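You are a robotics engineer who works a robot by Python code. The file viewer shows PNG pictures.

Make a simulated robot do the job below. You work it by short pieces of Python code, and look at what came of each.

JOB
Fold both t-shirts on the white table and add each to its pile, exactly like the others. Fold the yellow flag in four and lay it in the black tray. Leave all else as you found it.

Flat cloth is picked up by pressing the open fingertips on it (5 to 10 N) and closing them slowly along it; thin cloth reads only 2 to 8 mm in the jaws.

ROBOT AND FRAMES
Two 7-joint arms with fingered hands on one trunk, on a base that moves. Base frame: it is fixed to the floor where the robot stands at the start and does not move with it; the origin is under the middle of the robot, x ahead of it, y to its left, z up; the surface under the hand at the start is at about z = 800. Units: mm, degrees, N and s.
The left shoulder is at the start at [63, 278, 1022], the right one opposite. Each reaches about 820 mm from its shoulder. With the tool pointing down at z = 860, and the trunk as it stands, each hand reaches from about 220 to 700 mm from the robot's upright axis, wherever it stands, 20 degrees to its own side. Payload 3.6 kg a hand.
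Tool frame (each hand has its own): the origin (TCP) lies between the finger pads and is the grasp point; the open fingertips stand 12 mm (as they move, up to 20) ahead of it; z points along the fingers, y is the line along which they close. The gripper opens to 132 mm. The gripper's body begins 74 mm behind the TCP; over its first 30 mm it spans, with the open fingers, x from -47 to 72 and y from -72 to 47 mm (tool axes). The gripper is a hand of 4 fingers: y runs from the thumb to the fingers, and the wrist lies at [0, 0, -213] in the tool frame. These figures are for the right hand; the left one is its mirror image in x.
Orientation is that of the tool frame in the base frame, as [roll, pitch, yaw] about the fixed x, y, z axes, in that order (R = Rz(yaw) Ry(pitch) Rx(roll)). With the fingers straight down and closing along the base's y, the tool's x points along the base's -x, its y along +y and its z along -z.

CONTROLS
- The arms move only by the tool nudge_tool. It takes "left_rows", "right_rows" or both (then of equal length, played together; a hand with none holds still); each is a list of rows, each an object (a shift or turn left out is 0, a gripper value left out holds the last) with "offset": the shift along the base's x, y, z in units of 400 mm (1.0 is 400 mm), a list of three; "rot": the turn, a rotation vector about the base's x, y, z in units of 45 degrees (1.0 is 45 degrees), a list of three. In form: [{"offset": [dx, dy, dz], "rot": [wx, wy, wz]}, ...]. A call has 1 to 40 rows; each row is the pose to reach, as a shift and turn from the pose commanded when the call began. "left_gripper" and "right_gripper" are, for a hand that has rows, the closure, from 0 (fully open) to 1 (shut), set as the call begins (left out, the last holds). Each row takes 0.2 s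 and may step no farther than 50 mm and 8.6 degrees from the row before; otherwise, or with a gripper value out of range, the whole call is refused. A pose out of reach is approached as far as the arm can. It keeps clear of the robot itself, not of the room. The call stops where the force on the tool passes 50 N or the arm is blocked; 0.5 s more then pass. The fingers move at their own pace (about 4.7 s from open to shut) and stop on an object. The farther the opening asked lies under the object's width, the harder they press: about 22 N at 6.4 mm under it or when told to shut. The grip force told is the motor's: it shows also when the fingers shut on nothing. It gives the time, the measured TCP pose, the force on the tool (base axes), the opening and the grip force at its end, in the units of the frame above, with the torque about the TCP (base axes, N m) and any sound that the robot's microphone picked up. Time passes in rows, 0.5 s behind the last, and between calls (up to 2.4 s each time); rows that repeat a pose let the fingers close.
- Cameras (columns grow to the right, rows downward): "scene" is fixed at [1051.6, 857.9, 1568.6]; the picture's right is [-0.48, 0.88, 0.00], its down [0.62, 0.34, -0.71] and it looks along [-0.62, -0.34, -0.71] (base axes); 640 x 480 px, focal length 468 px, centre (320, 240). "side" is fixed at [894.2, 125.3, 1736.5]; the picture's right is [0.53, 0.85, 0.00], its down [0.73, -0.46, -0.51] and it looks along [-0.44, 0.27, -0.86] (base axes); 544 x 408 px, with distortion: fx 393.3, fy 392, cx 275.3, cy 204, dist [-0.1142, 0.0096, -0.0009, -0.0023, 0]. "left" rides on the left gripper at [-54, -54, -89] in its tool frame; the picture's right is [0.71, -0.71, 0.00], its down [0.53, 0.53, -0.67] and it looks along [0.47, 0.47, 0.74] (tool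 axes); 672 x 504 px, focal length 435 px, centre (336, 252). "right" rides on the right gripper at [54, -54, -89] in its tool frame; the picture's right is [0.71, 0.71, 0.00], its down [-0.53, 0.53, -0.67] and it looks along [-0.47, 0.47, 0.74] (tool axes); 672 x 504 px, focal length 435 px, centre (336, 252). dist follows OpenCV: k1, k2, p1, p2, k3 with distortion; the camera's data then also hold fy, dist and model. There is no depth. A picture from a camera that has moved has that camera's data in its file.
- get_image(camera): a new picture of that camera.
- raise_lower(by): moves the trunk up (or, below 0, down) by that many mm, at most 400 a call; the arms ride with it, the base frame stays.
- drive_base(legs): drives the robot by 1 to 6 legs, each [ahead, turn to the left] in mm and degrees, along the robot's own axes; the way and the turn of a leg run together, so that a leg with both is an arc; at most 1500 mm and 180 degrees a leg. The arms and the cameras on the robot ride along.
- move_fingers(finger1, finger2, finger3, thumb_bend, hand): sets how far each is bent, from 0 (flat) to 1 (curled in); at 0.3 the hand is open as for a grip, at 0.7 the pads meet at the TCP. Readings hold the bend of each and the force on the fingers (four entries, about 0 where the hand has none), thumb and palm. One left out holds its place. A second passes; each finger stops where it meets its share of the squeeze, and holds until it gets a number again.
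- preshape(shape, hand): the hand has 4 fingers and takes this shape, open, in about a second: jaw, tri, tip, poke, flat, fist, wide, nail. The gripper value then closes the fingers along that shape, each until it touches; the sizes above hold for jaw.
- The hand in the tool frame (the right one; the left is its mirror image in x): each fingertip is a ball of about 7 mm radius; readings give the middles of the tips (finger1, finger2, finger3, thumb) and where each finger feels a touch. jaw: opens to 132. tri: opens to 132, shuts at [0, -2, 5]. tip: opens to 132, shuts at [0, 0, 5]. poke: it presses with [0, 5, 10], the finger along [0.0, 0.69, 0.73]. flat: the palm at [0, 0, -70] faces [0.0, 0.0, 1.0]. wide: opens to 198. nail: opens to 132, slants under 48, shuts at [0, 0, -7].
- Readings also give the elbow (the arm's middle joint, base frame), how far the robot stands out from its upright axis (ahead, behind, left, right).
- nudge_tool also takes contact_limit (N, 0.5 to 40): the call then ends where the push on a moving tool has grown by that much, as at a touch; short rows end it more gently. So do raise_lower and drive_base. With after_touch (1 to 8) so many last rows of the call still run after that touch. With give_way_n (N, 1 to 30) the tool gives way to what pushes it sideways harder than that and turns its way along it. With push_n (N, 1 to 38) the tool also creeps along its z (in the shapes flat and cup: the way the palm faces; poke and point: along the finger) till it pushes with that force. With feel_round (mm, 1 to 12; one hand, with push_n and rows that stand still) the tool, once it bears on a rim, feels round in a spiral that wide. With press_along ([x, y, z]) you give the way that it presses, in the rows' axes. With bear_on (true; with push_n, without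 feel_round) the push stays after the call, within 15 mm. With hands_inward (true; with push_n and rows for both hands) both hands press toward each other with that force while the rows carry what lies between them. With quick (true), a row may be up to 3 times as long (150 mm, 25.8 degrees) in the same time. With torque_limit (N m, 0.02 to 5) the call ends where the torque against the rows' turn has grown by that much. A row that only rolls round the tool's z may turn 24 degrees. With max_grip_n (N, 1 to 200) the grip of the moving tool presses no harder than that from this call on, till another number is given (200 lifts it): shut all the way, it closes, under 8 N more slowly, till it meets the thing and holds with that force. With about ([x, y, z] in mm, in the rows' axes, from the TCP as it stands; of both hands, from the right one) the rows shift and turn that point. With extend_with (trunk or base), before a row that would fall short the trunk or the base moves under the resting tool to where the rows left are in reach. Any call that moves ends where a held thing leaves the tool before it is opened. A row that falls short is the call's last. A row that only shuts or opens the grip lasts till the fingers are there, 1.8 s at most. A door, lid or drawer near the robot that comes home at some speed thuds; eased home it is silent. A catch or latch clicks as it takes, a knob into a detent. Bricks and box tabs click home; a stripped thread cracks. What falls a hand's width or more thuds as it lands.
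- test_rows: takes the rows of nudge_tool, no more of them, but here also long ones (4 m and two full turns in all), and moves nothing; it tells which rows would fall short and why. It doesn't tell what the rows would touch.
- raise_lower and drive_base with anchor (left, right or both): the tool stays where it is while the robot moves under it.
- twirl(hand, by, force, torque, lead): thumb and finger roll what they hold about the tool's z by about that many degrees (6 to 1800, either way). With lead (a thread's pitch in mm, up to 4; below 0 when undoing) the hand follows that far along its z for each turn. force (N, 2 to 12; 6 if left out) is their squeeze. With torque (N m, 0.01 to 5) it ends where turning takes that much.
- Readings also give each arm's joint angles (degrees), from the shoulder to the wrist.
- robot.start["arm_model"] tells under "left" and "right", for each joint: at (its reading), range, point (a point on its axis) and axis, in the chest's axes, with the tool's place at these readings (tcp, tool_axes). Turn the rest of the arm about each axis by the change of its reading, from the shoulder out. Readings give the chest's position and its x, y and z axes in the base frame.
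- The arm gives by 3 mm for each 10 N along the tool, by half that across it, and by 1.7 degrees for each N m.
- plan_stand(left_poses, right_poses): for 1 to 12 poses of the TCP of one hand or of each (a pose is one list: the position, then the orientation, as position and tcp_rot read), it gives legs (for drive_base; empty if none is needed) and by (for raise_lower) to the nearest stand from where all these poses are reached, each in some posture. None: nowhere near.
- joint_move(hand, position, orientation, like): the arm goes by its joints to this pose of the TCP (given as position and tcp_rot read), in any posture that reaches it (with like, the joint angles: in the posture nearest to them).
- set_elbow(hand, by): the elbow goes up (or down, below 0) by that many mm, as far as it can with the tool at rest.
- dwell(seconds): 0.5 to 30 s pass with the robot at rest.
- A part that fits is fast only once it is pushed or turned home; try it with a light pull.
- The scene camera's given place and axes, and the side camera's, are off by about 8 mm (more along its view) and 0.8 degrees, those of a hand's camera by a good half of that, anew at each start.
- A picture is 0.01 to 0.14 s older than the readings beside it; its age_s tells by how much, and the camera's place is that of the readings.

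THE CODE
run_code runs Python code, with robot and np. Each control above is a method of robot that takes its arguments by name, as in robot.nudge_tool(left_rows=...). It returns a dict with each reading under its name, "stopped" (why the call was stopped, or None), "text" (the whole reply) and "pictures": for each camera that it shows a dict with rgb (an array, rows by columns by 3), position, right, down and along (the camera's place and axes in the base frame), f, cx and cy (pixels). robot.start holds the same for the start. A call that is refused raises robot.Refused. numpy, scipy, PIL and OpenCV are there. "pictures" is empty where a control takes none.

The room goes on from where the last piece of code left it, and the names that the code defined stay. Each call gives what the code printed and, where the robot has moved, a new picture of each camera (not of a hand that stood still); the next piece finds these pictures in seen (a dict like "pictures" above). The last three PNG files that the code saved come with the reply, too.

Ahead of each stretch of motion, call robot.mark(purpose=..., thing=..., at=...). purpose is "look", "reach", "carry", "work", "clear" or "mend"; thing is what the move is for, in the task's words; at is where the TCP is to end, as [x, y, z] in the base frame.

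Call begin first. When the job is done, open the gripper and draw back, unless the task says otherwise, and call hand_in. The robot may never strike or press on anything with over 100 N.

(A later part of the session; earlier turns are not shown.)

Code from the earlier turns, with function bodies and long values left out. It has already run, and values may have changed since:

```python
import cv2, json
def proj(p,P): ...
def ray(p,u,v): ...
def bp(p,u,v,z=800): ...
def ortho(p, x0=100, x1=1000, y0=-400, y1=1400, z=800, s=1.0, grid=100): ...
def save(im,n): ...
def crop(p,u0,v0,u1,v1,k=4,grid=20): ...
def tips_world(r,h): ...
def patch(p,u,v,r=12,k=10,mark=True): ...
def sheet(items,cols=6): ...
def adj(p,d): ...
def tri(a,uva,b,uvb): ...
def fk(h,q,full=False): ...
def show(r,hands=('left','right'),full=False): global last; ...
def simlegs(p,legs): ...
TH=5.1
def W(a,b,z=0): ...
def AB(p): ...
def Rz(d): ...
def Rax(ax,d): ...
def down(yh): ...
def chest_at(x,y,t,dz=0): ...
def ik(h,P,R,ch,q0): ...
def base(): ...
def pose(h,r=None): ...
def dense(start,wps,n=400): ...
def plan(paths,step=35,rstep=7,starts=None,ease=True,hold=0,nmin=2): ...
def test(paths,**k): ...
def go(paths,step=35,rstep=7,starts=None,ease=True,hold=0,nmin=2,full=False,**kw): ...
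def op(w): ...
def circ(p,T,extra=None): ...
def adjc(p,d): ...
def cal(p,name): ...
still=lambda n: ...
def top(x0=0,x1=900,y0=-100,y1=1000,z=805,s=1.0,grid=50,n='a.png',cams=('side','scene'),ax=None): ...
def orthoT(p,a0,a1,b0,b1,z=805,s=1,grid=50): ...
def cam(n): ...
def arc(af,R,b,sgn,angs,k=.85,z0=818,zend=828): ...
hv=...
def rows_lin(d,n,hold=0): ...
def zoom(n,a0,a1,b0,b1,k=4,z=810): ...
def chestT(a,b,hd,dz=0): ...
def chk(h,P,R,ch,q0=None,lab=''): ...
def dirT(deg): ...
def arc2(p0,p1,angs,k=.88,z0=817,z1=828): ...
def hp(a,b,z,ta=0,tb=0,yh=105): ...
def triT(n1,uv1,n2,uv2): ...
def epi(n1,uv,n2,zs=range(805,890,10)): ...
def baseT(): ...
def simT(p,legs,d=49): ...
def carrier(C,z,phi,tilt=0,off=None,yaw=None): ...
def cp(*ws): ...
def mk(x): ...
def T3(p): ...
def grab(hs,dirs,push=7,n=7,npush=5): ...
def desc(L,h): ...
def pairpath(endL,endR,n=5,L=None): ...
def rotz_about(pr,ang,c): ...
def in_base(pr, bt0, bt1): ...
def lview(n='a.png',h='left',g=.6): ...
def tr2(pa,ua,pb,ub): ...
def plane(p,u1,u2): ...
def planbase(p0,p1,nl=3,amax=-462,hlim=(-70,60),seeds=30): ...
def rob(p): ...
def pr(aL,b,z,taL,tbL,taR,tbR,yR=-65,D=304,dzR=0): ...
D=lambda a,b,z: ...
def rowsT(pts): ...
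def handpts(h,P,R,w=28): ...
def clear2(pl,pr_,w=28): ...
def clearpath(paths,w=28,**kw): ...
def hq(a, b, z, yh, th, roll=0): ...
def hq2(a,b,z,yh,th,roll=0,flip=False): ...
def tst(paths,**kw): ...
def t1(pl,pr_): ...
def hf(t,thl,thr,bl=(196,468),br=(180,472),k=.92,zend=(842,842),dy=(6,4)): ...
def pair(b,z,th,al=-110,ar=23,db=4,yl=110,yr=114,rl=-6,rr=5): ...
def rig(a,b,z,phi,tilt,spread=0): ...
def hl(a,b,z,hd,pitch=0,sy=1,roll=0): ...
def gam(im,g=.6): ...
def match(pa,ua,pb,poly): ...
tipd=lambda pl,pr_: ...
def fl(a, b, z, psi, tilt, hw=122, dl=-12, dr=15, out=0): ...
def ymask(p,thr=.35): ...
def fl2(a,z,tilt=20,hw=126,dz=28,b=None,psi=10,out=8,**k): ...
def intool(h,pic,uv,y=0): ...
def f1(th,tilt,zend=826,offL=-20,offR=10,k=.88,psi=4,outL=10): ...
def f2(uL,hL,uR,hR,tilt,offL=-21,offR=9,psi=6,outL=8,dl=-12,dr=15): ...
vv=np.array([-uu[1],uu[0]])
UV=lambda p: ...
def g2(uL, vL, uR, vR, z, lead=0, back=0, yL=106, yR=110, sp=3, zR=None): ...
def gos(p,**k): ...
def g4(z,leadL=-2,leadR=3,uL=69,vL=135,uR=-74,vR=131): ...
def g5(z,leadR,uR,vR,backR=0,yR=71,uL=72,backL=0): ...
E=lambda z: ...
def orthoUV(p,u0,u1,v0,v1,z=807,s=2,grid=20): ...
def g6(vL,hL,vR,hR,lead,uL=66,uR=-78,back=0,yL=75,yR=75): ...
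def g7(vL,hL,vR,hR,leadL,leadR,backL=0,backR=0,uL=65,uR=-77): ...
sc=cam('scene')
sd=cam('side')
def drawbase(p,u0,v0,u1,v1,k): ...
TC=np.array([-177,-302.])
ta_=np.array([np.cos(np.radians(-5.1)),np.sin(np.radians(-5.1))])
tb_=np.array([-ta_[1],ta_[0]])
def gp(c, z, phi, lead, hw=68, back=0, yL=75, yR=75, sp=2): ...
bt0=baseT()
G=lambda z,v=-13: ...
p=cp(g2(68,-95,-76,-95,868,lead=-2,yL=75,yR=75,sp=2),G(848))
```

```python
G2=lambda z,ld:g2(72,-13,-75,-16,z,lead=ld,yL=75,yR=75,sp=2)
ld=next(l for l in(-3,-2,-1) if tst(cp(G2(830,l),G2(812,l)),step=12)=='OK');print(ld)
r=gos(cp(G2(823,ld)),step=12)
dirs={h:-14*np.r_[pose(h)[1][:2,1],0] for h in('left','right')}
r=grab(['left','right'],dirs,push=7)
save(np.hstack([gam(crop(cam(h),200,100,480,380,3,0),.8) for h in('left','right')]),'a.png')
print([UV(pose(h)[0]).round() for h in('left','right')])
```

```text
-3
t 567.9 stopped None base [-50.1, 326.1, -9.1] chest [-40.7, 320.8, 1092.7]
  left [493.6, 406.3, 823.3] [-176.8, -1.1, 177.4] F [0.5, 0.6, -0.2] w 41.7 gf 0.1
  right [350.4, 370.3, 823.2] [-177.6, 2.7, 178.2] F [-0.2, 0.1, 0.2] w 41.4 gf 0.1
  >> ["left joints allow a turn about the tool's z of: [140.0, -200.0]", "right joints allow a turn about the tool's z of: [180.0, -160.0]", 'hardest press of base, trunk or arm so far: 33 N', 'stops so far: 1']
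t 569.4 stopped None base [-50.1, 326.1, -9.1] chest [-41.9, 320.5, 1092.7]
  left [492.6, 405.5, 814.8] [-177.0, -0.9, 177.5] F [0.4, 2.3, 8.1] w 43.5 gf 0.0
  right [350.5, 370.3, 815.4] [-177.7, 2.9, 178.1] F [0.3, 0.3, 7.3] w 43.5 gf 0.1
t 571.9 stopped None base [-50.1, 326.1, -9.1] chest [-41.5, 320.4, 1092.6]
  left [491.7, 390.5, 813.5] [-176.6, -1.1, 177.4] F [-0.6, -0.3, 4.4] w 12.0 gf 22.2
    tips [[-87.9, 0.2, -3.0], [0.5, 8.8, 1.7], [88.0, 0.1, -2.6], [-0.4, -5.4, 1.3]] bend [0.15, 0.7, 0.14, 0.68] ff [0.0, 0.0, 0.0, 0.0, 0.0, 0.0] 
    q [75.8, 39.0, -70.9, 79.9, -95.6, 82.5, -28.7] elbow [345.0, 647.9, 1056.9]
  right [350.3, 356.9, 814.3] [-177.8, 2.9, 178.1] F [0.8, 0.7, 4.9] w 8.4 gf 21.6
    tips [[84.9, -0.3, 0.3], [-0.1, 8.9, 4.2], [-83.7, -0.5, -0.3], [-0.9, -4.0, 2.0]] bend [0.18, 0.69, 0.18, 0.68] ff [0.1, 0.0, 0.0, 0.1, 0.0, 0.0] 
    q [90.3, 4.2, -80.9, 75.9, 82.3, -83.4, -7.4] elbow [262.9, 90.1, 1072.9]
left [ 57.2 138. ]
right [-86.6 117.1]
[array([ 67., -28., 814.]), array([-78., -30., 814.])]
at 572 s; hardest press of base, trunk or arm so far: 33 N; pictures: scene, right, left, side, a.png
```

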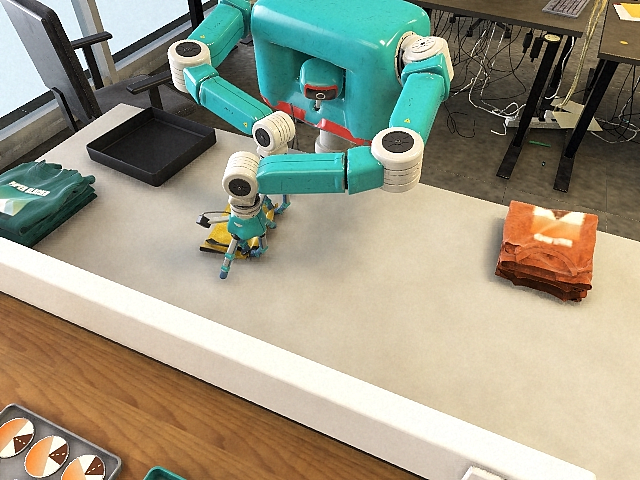

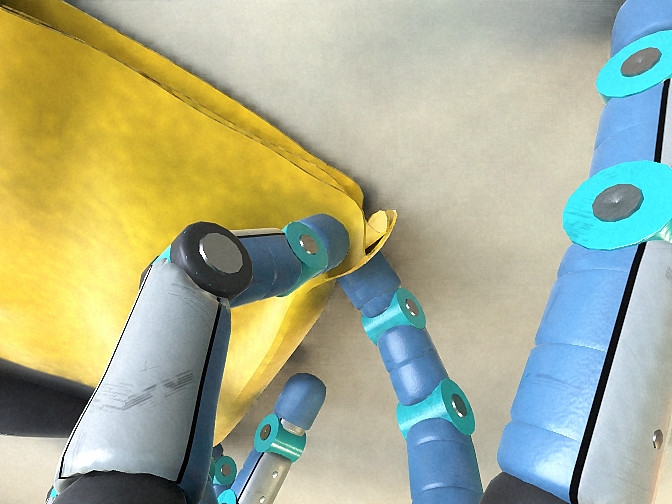

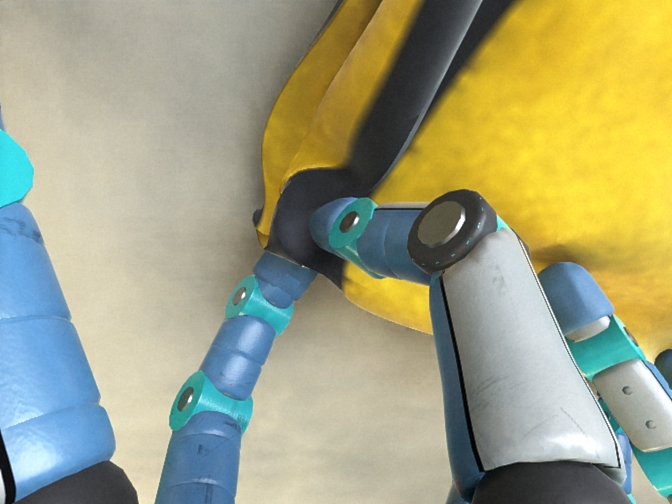

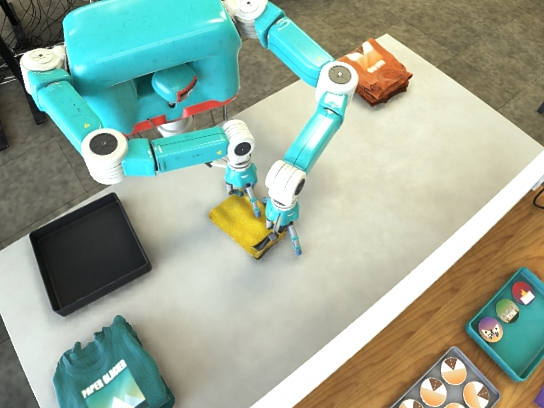

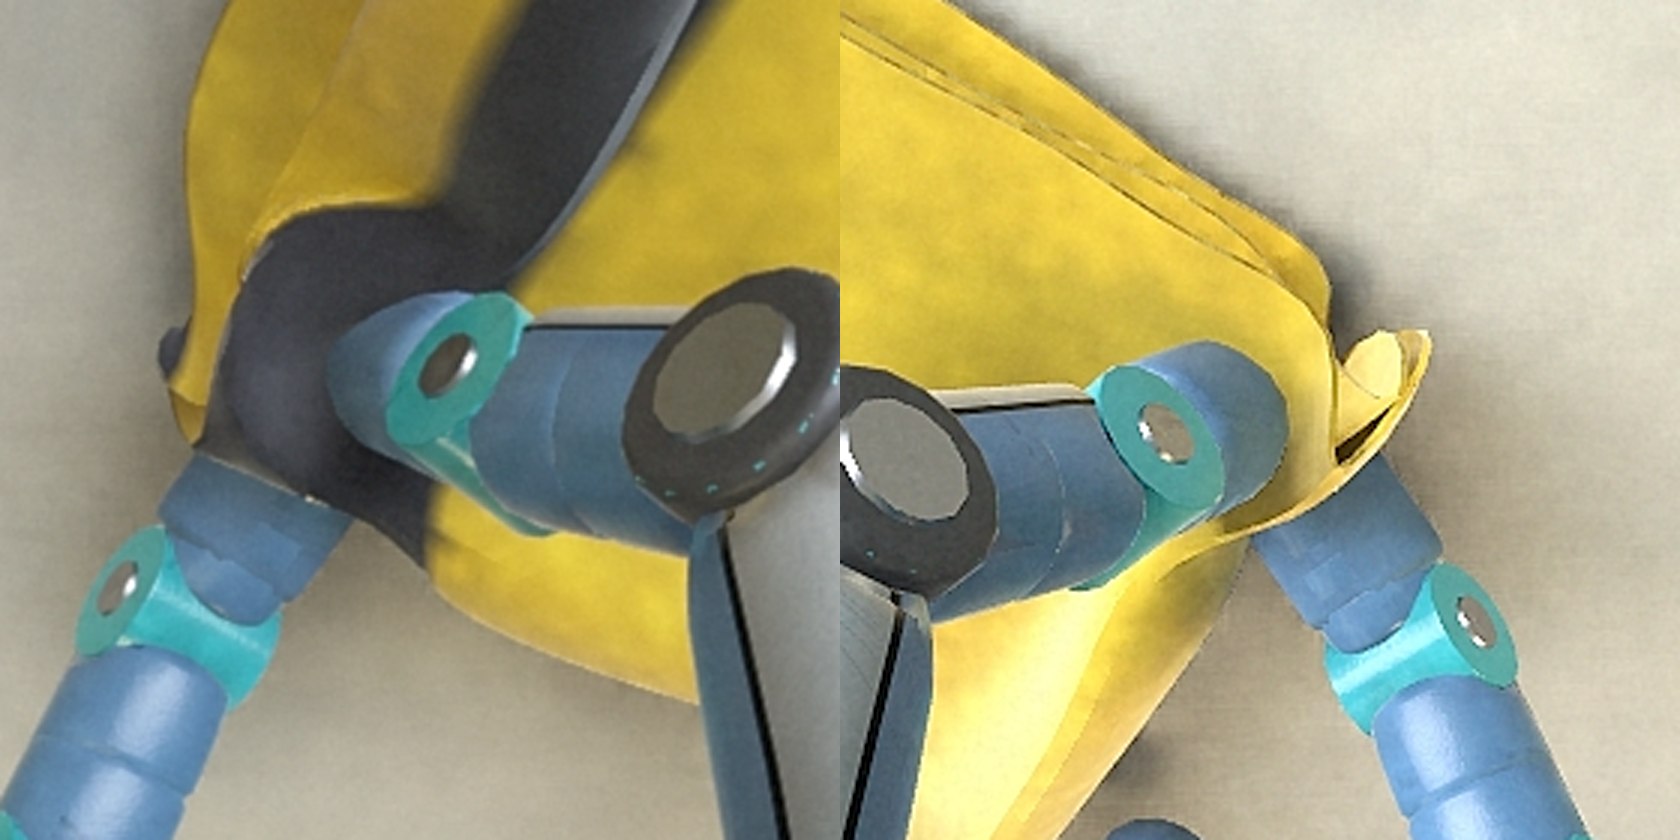

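```python
bt0=baseT();bt1=simT(bt0,[[0,-32]])
HW=72.7
fin=gp(TC+35*ta_,1025,84.9,-5,hw=HW);fin={h:in_base(fin[h],bt1,bt0) for h in fin}
cF=AB((fin['left'][0]+fin['right'][0])/2);print(cF)
c0=AB((pose('left')[0]+pose('right')[0])/2);print(c0)
ws=[gp(c0-12*vv,848,8.3,-3,hw=HW),gp(c0-55*vv,905,8.3,-3,hw=HW),gp(c0-90*vv,965,14,-3,hw=HW),gp(c0*.45+cF*.55+[-8,-8],1010,45,-4,hw=HW),gp(c0*.2+cF*.8,1023,82,-5,hw=HW),fin]
p=cp(*ws);print(tst(p,step=25,rstep=6.5),min(clearpath(p,w=10)),len(plan(p,step=25,rstep=6.5)['left_rows']))
```

```text
[ 32.5 -83.8]
[-14.7 127.5]
OK 16 25
at 572 s; hardest press of base, trunk or arm so far: 33 N; pictures: scene, side
```

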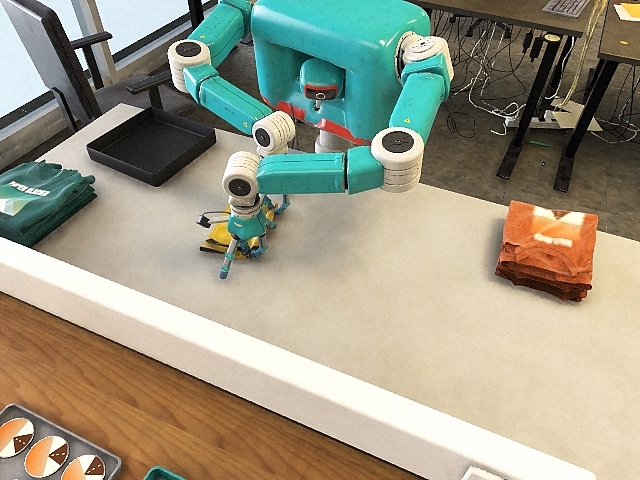

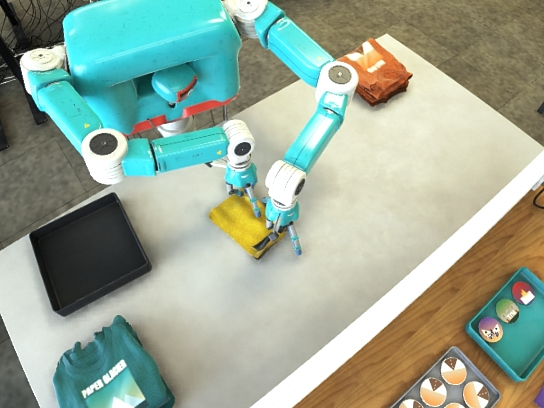

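```python
robot.mark(purpose='carry',thing='yellow flag',at=gp(TC-45*ta_,835,84.9,-8,hw=HW)['right'][0].tolist())
r=gos(p,step=25,rstep=6.5,hold=1,full=True)
sc=cam('scene');sd=cam('side')
save(np.hstack([crop(sc,80,90,240,250,4),crop(sd,100,170,260,330,4)]),'a.png')
```

```text
t 577.3 stopped None base [-50.1, 326.1, -9.1] chest [-40.1, 320.7, 1092.1]
  left [448.9, 230.0, 1022.0] [-174.6, -0.3, -72.8] F [-4.6, 0.3, 2.5] w 11.4 gf 21.7
    tips [[-74.9, -0.4, 4.7], [0.5, 8.8, 1.7], [75.5, -0.3, 4.3], [-0.8, -4.8, 3.0]] bend [0.28, 0.71, 0.27, 0.68] ff [0.0, 0.0, 0.1, 0.1, 0.1, 0.1] 
    q [105.5, 18.5, -68.2, 62.8, -86.7, 99.4, 92.5] elbow [331.9, 494.0, 1184.2]
  right [525.2, 104.8, 1022.7] [-175.4, 2.8, -72.8] F [0.4, -0.6, 0.6] w 8.1 gf 22.7
    tips [[76.6, 0.3, 4.5], [-0.1, 8.9, 4.2], [-77.0, -0.1, 3.9], [-0.9, -4.0, 2.0]] bend [0.27, 0.7, 0.26, 0.68] ff [0.0, 0.0, 0.0, 0.1, 0.1, 0.0] 
    q [98.9, 30.1, -64.2, 49.0, 92.0, -98.5, -165.7] elbow [256.1, -30.1, 1169.0]
  >> ["left joints allow a turn about the tool's z of: [260.0, -80.0]", "right joints allow a turn about the tool's z of: [340.0, 0.0]", 'hardest press of base, trunk or arm so far: 33 N', 'stops so far: 1']
at 578 s; hardest press of base, trunk or arm so far: 33 N; pictures: scene, right, left, side, a.png
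```

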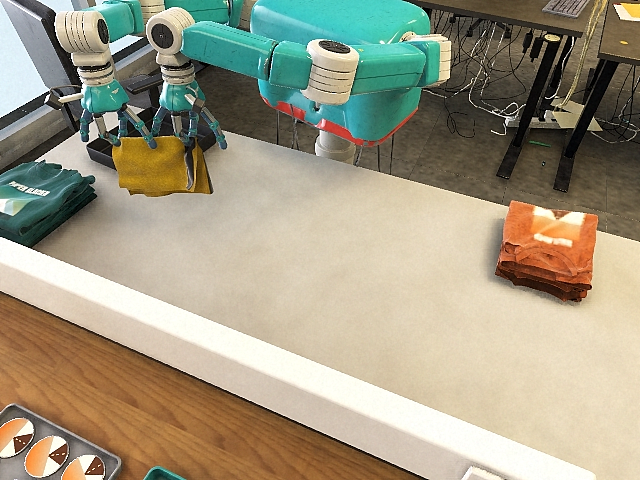

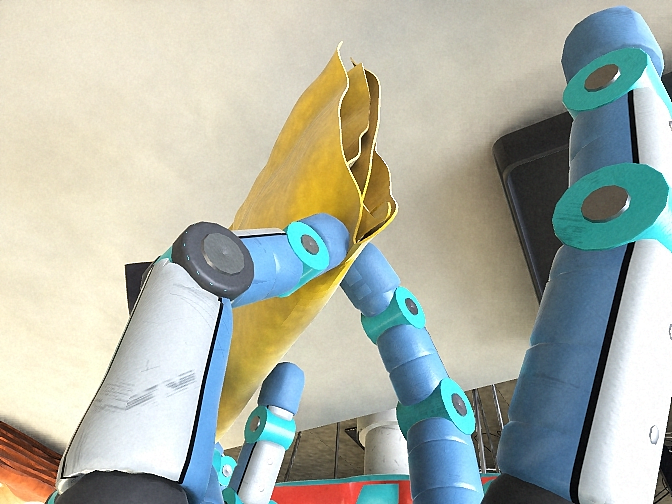

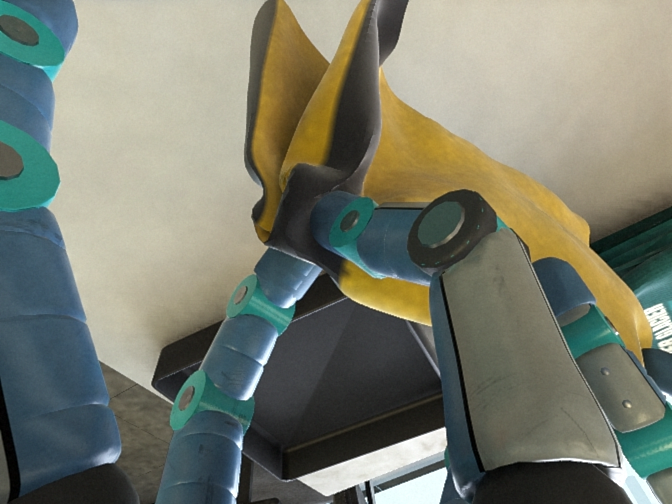

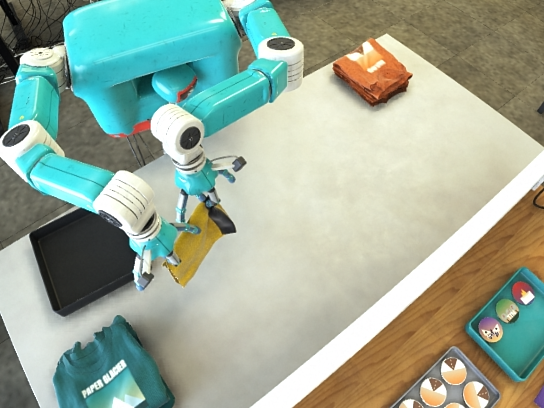

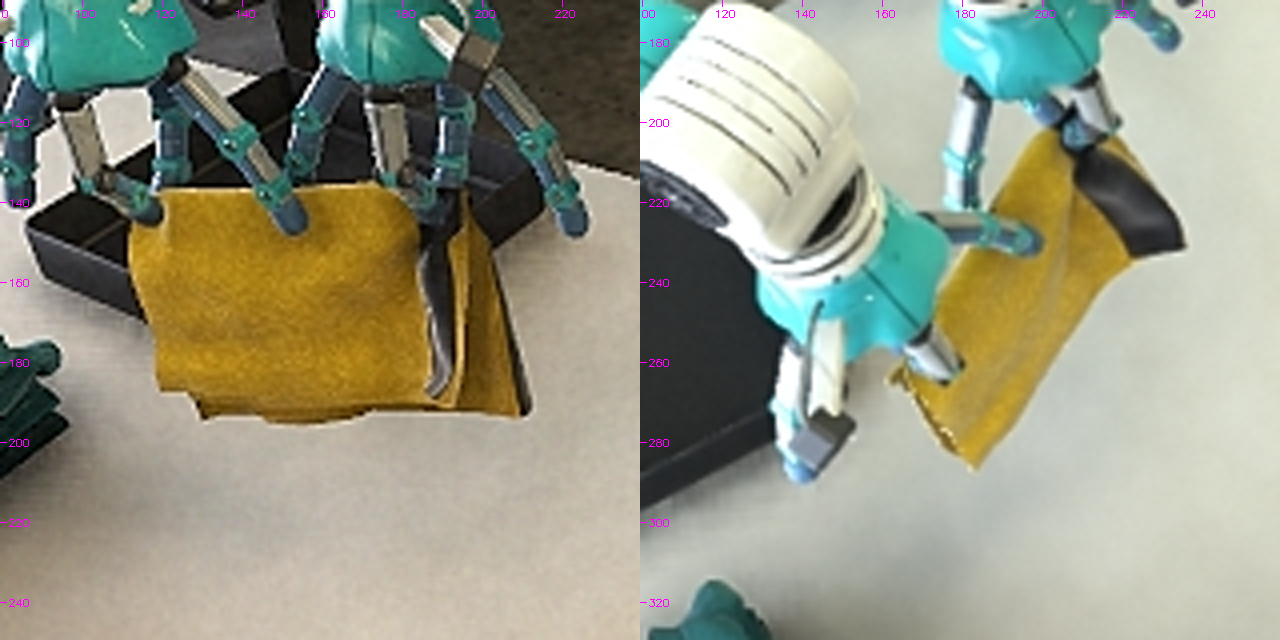

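```python
r=robot.drive_base(legs=[[-8,-32]]);show(r,full=True);print(baseT(),[l for l in r['text'].split('\n') if 'stop' in l or 'lean' in l])
def TT(p): q=AB(p)-TC;return np.array([q@ta_,q@tb_,p[2]])
print([TT(pose(h)[0]).round() for h in('left','right')])
sc=cam('scene');sd=cam('side')
save(np.hstack([crop(sc,60,50,230,220,4),crop(sd,0,160,170,330,4)]),'a.png')
```

```text
t 580.5 stopped None base [-39.4, 344.6, -40.7] chest [-31.6, 339.7, 1092.1]
  left [335.2, 3.1, 1022.6] [-174.6, -0.4, -104.8] F [-4.0, 2.7, 2.2] w 11.4 gf 22.1
    tips [[-74.9, -0.4, 4.7], [0.5, 8.8, 1.7], [75.5, -0.3, 4.3], [-0.8, -4.8, 3.0]] bend [0.28, 0.71, 0.27, 0.68] ff [0.0, 0.0, 0.0, 0.0, 0.0, 0.1] 
    q [105.6, 18.4, -68.2, 62.6, -86.6, 99.4, 92.4] elbow [375.8, 288.9, 1184.2]
  right [333.6, -143.3, 1022.3] [-175.6, 3.3, -104.9] F [-0.1, -0.6, 0.5] w 8.1 gf 22.1
    tips [[76.6, 0.3, 4.5], [-0.1, 8.9, 4.2], [-77.0, -0.1, 3.9], [-0.9, -4.0, 2.0]] bend [0.27, 0.7, 0.26, 0.68] ff [0.0, 0.1, 0.0, 0.1, 0.0, 0.0] 
    q [98.7, 30.1, -63.9, 48.7, 92.2, -98.7, -165.8] elbow [35.2, -115.0, 1167.9]
[-475.9  139.5  -45.8] ['stops so far: 1']
[array([  38.,   72., 1023.]), array([  36.,  -75., 1022.])]
at 581 s; hardest press of base, trunk or arm so far: 33 N; pictures: scene, right, left, side, a.png
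```

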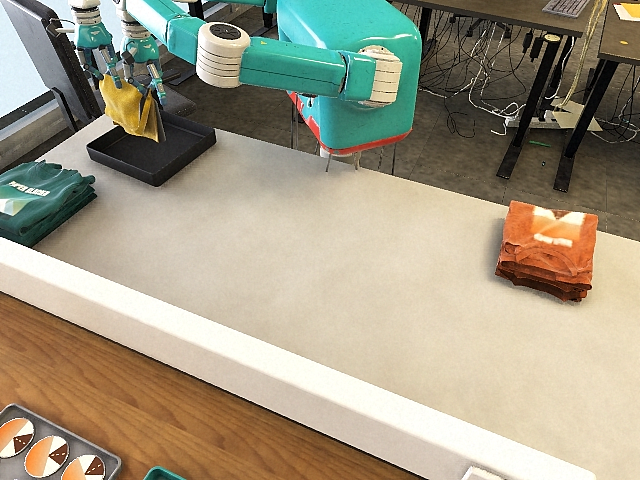

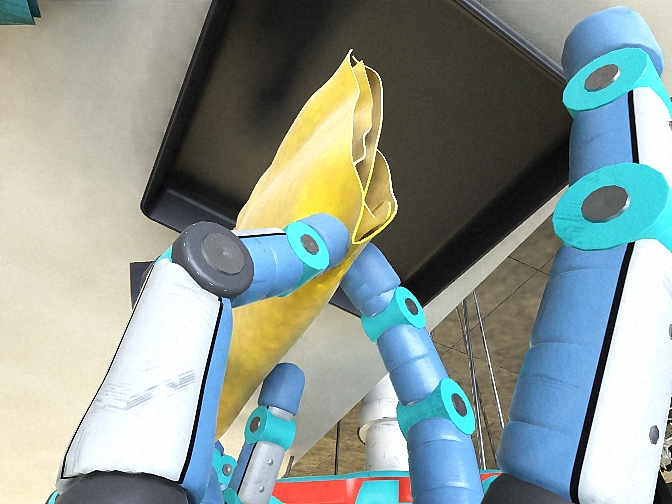

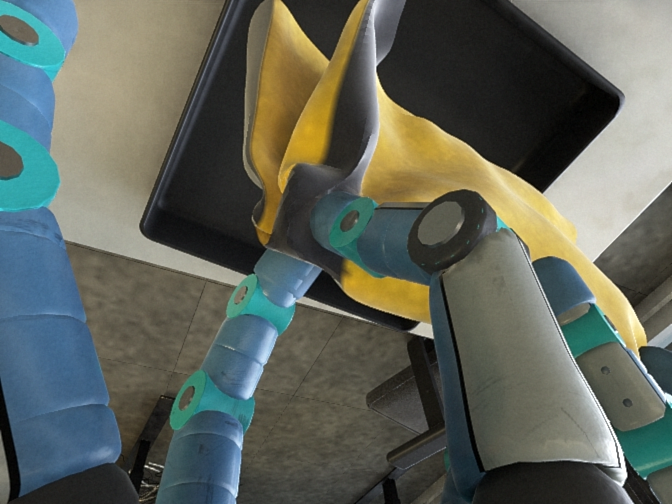

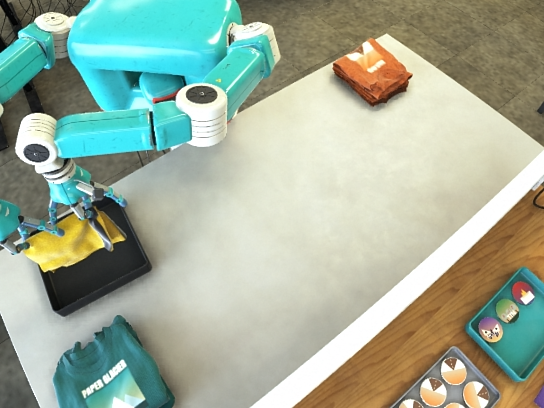

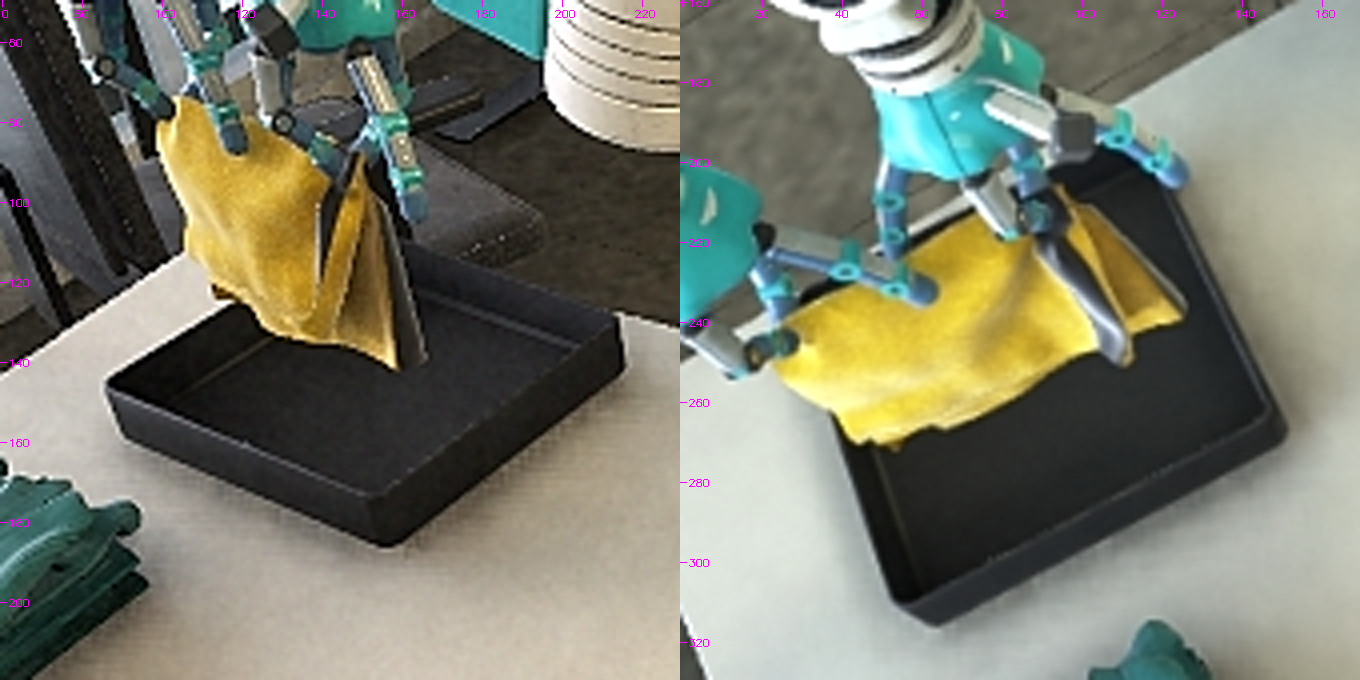

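```python
sc=cam('scene');sd=cam('side');lc=cam('left');rc=cam('right')
def orthoTT(p,x0,x1,y0,y1,z=849,s=2,grid=20):
    q=dict(p);Rm=Rz(-TH+5.1);q['position']=Rm@(np.array(p['position'])-W(TC[0],TC[1],0))
    for k in('right','down','along'): q[k]=Rm@np.array(p[k])
    return ortho(q,x0,x1,y0,y1,z,s,grid)
save(np.hstack([gam(orthoTT(q,-160,160,-160,160,849,2.2),.7) for q in(lc,rc)]),'b.png')
save(np.hstack([crop(sc,90,60,190,160,7),crop(sd,20,190,140,290,7)]),'a.png')
for nm,(u1,u2) in {'lowerL':((163,139),(125.5,238)),'upperL':((141,133),(110,250)),'upperR':((107,112),(42,269)),'lowerR':((113,123),(53,272))}.items():
    q,e=tri(sc,u1,sd,u2);print(nm,TT(q).round(),round(e,1))
```

```text
lowerL [ 59. 105. 906.] 10.4
upperL [ 84.  64. 925.] 5.6
upperR [ 44. -93. 920.] 0.8
lowerR [ 46. -81. 891.] 0.2
at 582 s; hardest press of base, trunk or arm so far: 33 N; pictures: b.png, a.png
```

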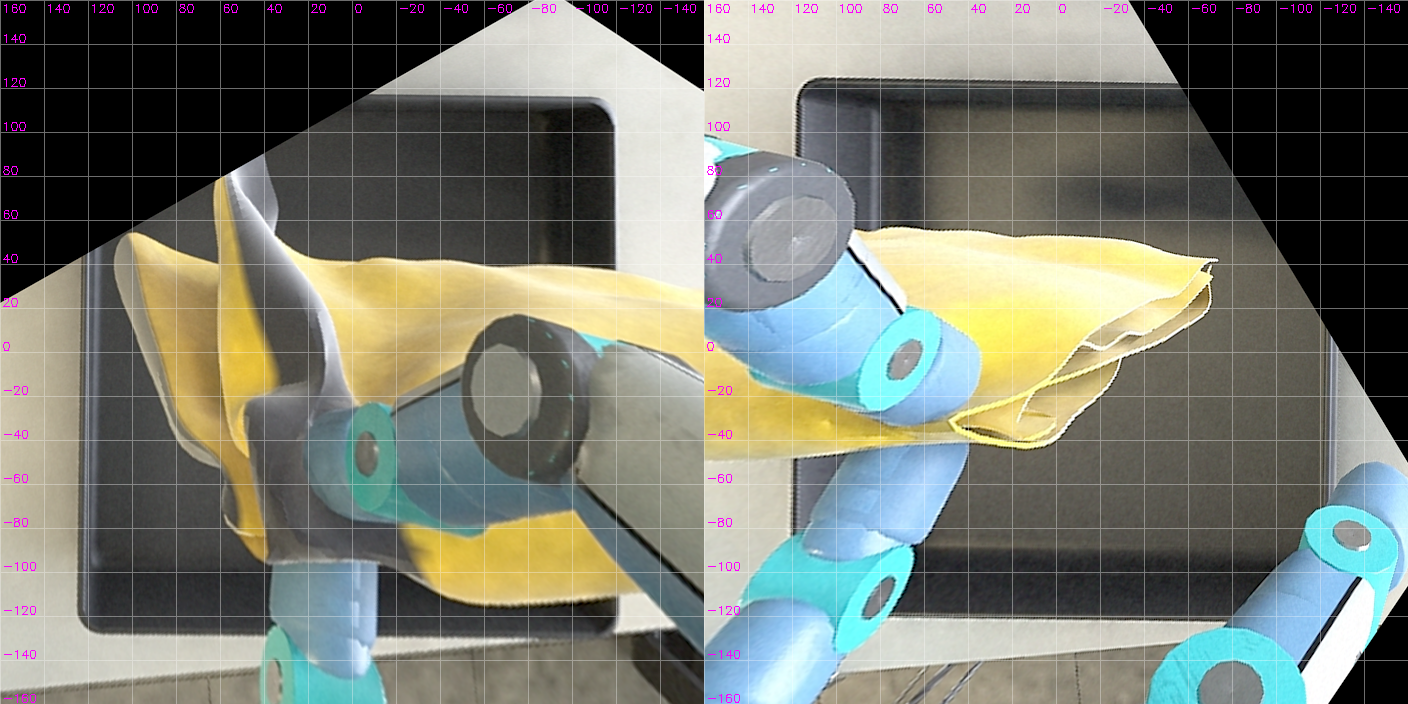

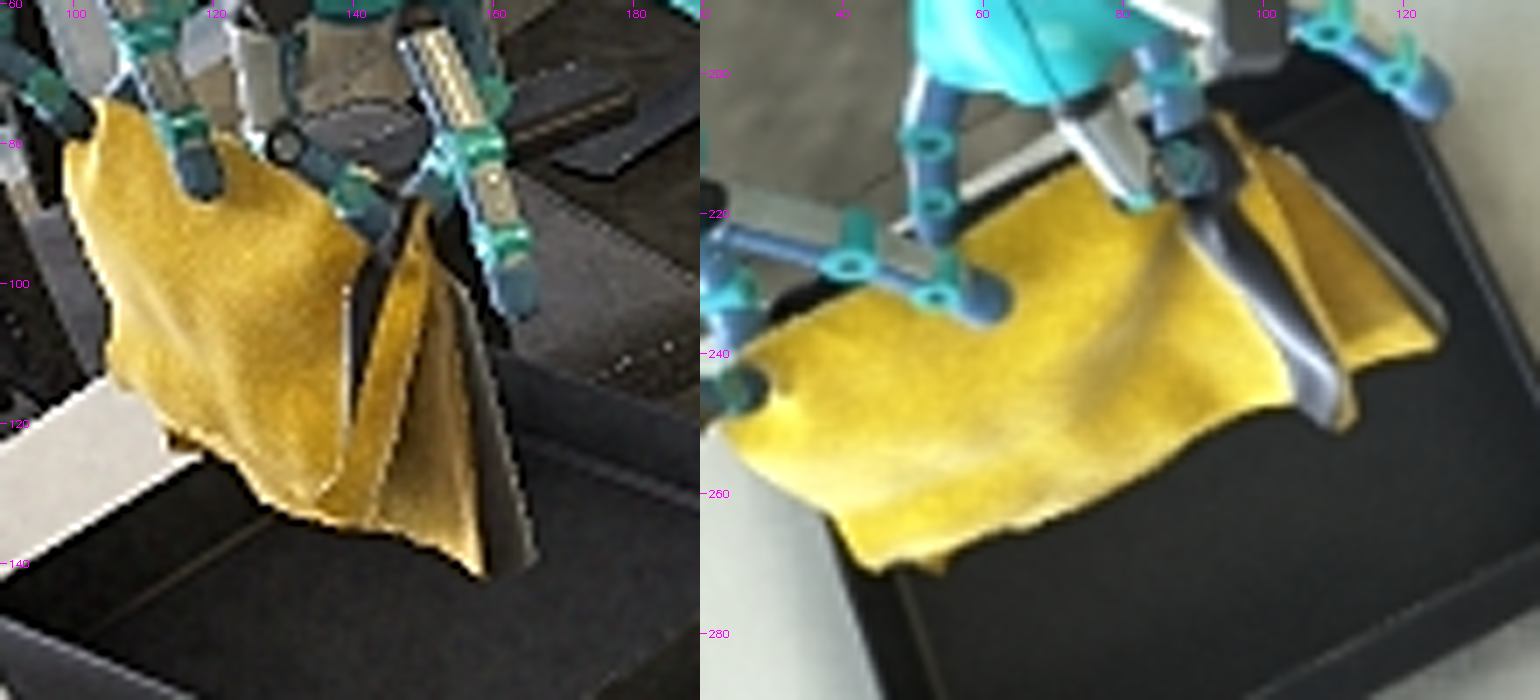

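```python
def gt(x,z,lead,y=-4,yR=73,sp=3): return gp(TC+x*ta_+y*tb_,z,84.9,lead,hw=HW,yR=yR,sp=sp)
def rimclear(e,w):
    out=[]
    for h,off in(('left',(-5,2.5)),('right',(2,-2.5))):
        P=handpts(h,*e[h],w);best=1e9
        for q in P:
            t=TT(q[:3]);m=max(abs(t[0]-off[0]),abs(t[1]-off[1]));dx=max(abs(m-120)-2.5,0);dz=max(t[2]-849,0);best=min(best,np.hypot(dx,dz)-q[3])
        out.append(round(best))
    return out
ws=[gt(58,985,-5),gt(62,952,-5),gt(40,930,-7),gt(5,900,-9),gt(-30,868,-11),gt(-53,846,-12)]
p=cp(*ws);print(tst(p,step=16),min(clearpath(p,w=10,step=16)))
for z in(865,855,846,838): print(z,rimclear(gt(-53,z,-12),8),rimclear(gt(-58,z,-10),32))
```

```text
OK 19
865 [35, 33] [21, 18]
855 [29, 28] [15, 10]
846 [22, 23] [11, 5]
838 [17, 18] [3, 3]
at 582 s; hardest press of base, trunk or arm so far: 33 N; pictures: scene, side
```

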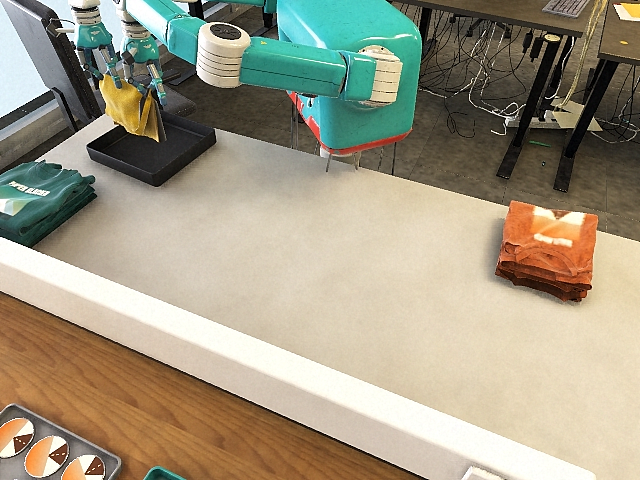

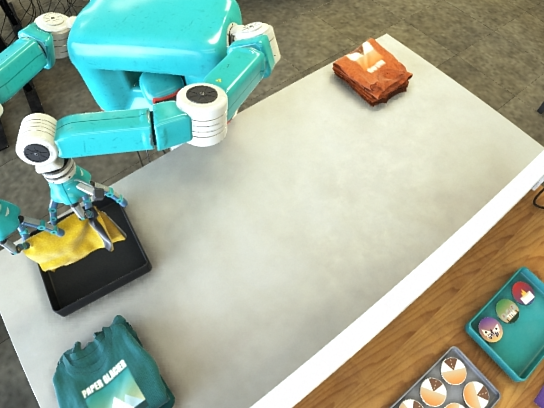

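```python
ws=[gt(56,985,-5),gt(60,950,-5),gt(38,928,-7),gt(2,898,-9),gt(-34,868,-11)]
r=gos(cp(*ws),step=16,hold=1,full=True)
sc=cam('scene');sd=cam('side');lc=cam('left');rc=cam('right')
save(np.hstack([crop(sc,80,70,230,200,5),crop(sd,15,185,165,315,5)]),'a.png')
save(np.hstack([gam(orthoTT(q,-150,150,-150,150,812,2.3),.7) for q in(sc,sd)]),'b.png')
```

```text
t 585.2 stopped None base [-39.4, 344.6, -40.7] chest [-31.7, 339.6, 1091.9]
  left [263.5, 0.3, 868.2] [-168.7, 0.0, -105.4] F [-3.8, 3.4, 2.6] w 11.1 gf 22.1
    tips [[-74.9, -0.4, 4.7], [0.5, 8.8, 1.7], [75.5, -0.3, 4.3], [-0.8, -4.8, 3.0]] bend [0.28, 0.71, 0.27, 0.68] ff [0.0, 0.1, 0.0, 0.1, 0.0, 0.1] 
    q [95.3, 9.6, -78.8, 74.5, -99.3, 87.7, 109.6] elbow [359.0, 266.1, 1108.1]
  right [263.3, -145.0, 867.7] [-170.4, 6.0, -106.3] F [0.0, -0.8, 0.8] w 8.1 gf 22.5
    tips [[76.6, 0.3, 4.5], [-0.1, 8.9, 4.2], [-77.0, -0.1, 3.9], [-0.9, -4.0, 2.0]] bend [0.27, 0.7, 0.26, 0.68] ff [0.1, 0.0, 0.0, 0.1, 0.0, 0.0] 
    q [76.0, 46.6, -64.9, 84.9, 84.8, -79.9, -151.6] elbow [-65.9, -185.0, 1075.9]
  >> ["left joints allow a turn about the tool's z of: [280.0, -60.0]", "right joints allow a turn about the tool's z of: [340.0, -20.0]", 'hardest press of base, trunk or arm so far: 33 N', 'stops so far: 1']
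at 586 s; hardest press of base, trunk or arm so far: 33 N; pictures: scene, right, left, side, a.png, b.png
```

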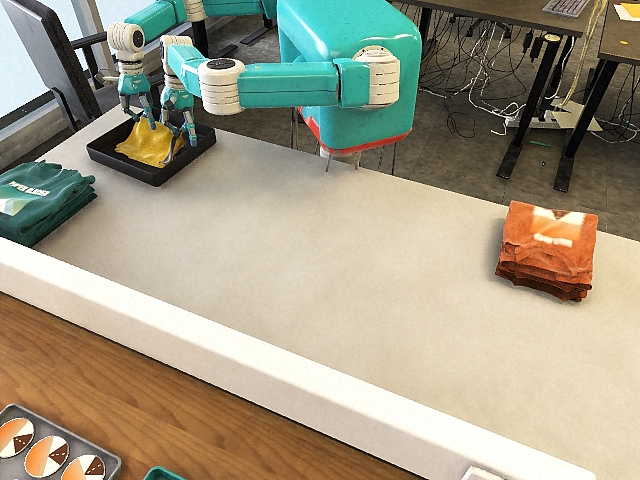

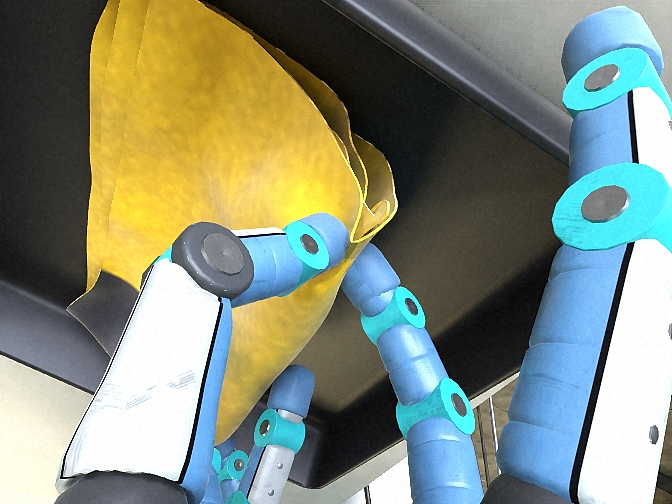

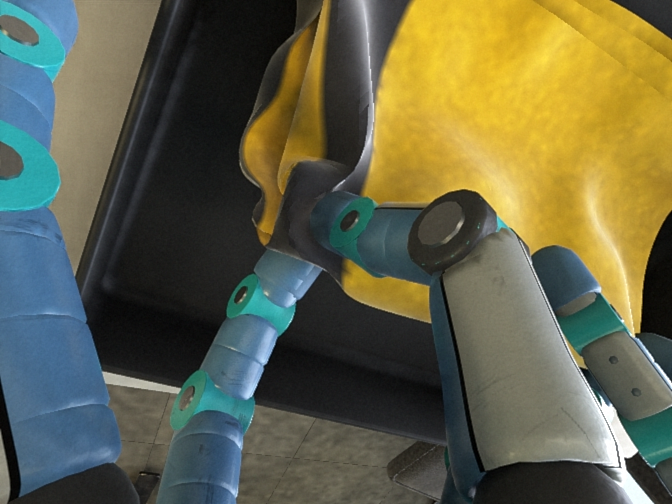

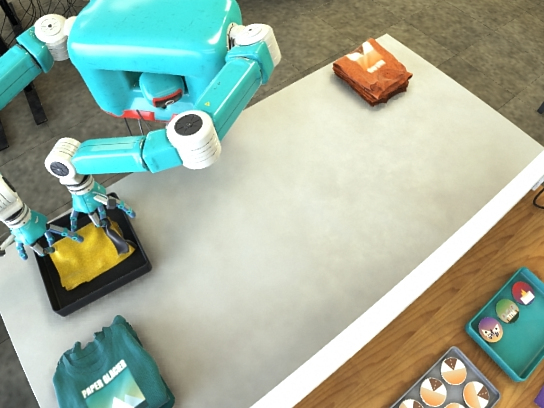

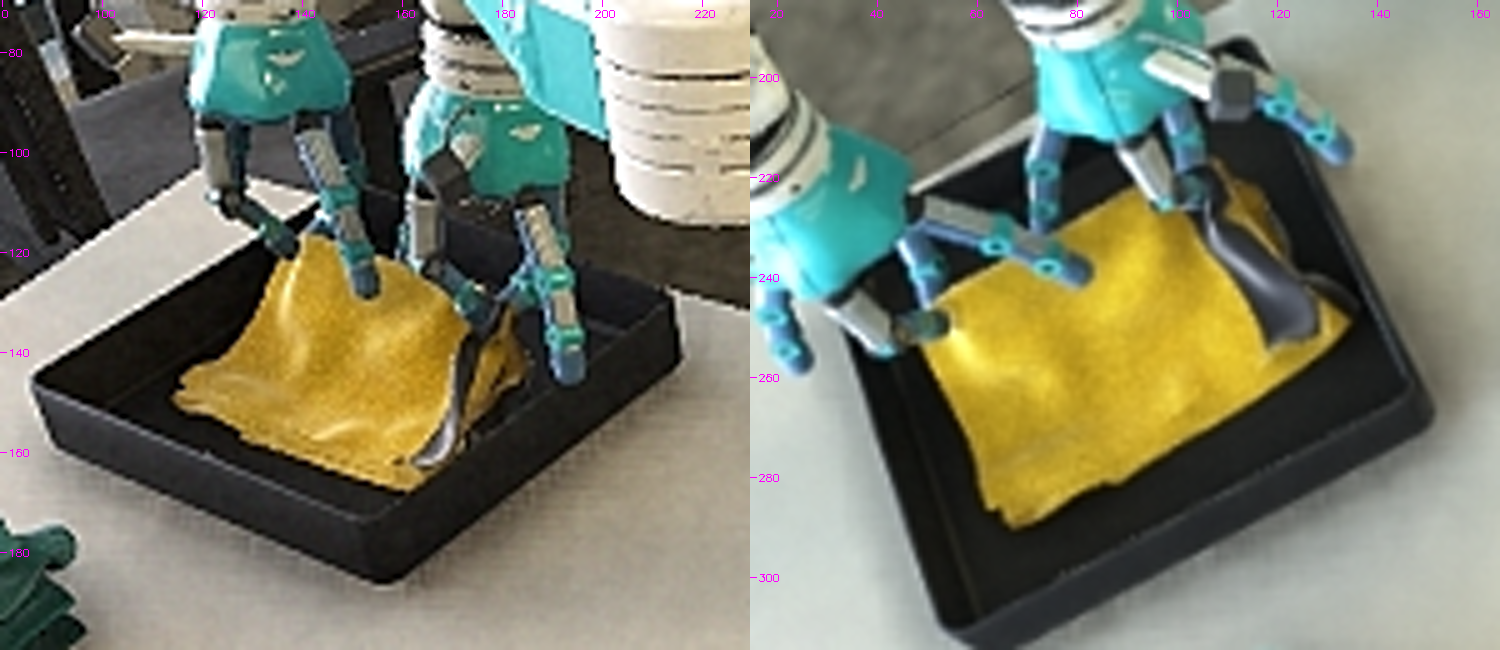

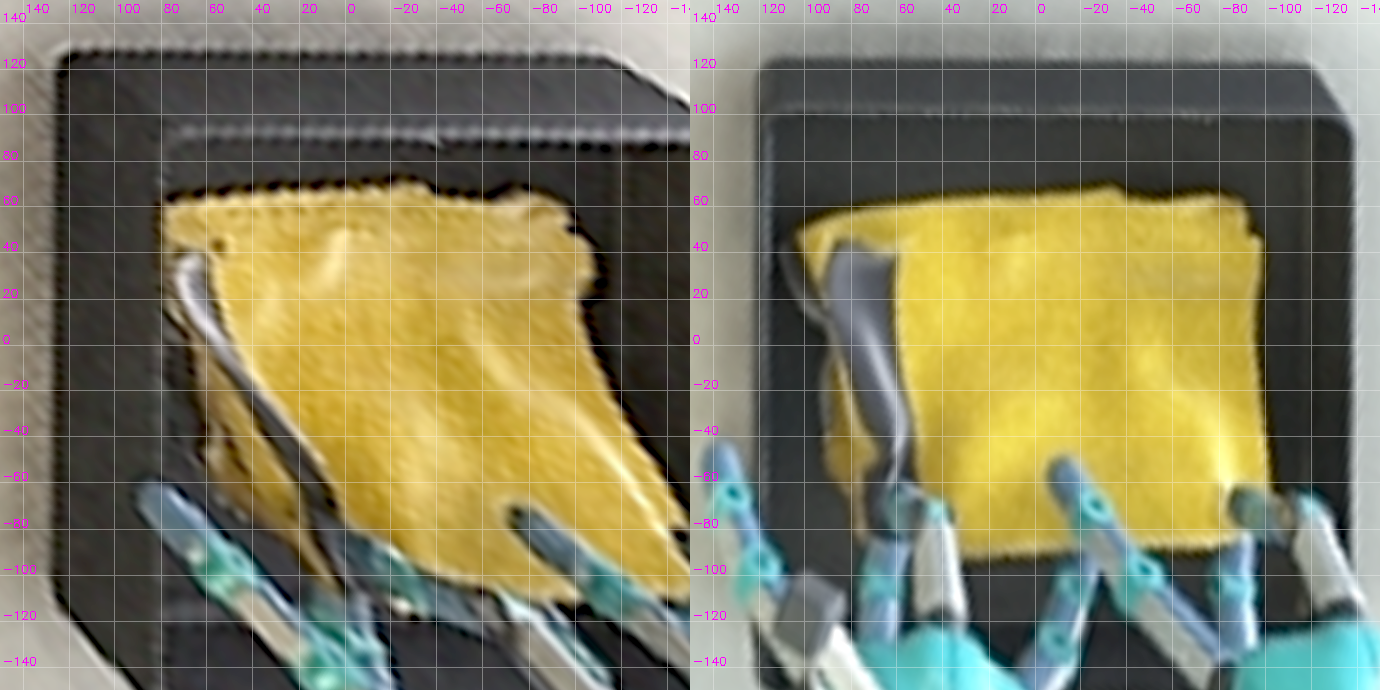

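```python
ws=[gt(-46,856,-10),gt(-54,847,-7)]
print(rimclear(ws[-1],8),rimclear(gt(-55,848,-6),32))
r=gos(cp(*ws),step=8,nmin=3,contact_limit=6)
robot.mark(purpose='clear',thing='yellow flag',at=gt(-56,930,-4)['right'][0].tolist())
ws=[gt(-55,848,-6),gt(-56,851,-6),gt(-58,860,-5)]
r=gos(cp(*ws),step=3,nmin=6,left_gripper=op(34),right_gripper=op(32))
r=gos(cp(gt(-58,890,-4),gt(-56,935,-4)),step=18,hold=1,full=True)
sc=cam('scene');sd=cam('side');lc=cam('left');rc=cam('right')
save(np.hstack([crop(sc,80,70,230,200,5),crop(sd,15,185,165,315,5)]),'a.png')
save(np.hstack([gam(orthoTT(q,-150,150,-150,150,812,2.3),.7) for q in(sc,sd)]),'b.png')
```

```text
[22, 25] [16, 11]
t 587.6 stopped None base [-39.4, 344.6, -40.7] chest [-31.7, 339.6, 1091.9]
  left [242.9, 0.0, 846.5] [-172.4, -1.0, -105.2] F [-0.2, -0.2, -0.2] w 11.1 gf 21.8
  right [243.4, -145.0, 847.5] [-174.1, 4.9, -106.6] F [0.0, 0.0, -0.2] w 8.1 gf 21.7
  >> ["left joints allow a turn about the tool's z of: [280.0, -60.0]", "right joints allow a turn about the tool's z of: [340.0, -20.0]", 'hardest press of base, trunk or arm so far: 33 N', 'stops so far: 1']
t 589.4 stopped None base [-39.4, 344.6, -40.7] chest [-31.8, 339.7, 1091.9]
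  left [239.8, 0.4, 860.1] [-174.4, -1.6, -105.3] F [-0.2, -0.4, -0.5] w 33.6 gf 0.0
  right [239.2, -145.7, 859.9] [-176.0, 4.6, -106.7] F [0.0, 0.1, -0.3] w 33.0 gf 0.0
  >> ["left joints allow a turn about the tool's z of: [280.0, -60.0]", "right joints allow a turn about the tool's z of: [320.0, -20.0]", 'hardest press of base, trunk or arm so far: 33 N', 'stops so far: 1']
t 591.2 stopped None base [-39.4, 344.6, -40.7] chest [-31.5, 339.9, 1092.9]
  left [241.8, -0.0, 935.4] [-175.4, -1.9, -105.1] F [-0.6, -0.6, -0.4] w 33.6 gf 0.1
    tips [[-96.6, -0.3, -9.5], [-0.2, 24.5, 5.0], [95.0, 0.4, -7.6], [-0.1, -23.5, 5.2]] bend [0.05, 0.6, 0.06, 0.6] ff [0.0, 0.0, 0.0, 0.1, 0.0, 0.1] 
    q [99.2, 11.5, -71.4, 74.3, -91.3, 91.6, 108.3] elbow [361.1, 268.2, 1137.9]
  right [242.1, -144.7, 935.2] [-177.0, 3.9, -106.7] F [-0.1, 0.1, -0.3] w 33.0 gf 0.0
    tips [[96.0, 0.1, -8.7], [-0.4, 22.7, 4.8], [-91.8, 0.1, -6.1], [0.1, -22.8, 6.0]] bend [0.05, 0.6, 0.09, 0.61] ff [0.1, 0.0, 0.0, 0.1, 0.1, 0.0] 
    q [83.4, 48.0, -63.9, 83.8, 92.0, -91.9, -151.3] elbow [-60.0, -184.0, 1116.9]
  >> ["left joints allow a turn about the tool's z of: [280.0, -60.0]", "right joints allow a turn about the tool's z of: [320.0, -20.0]", 'hardest press of base, trunk or arm so far: 33 N', 'stops so far: 1']
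at 591 s; hardest press of base, trunk or arm so far: 33 N; pictures: scene, right, left, side, a.png, b.png
```

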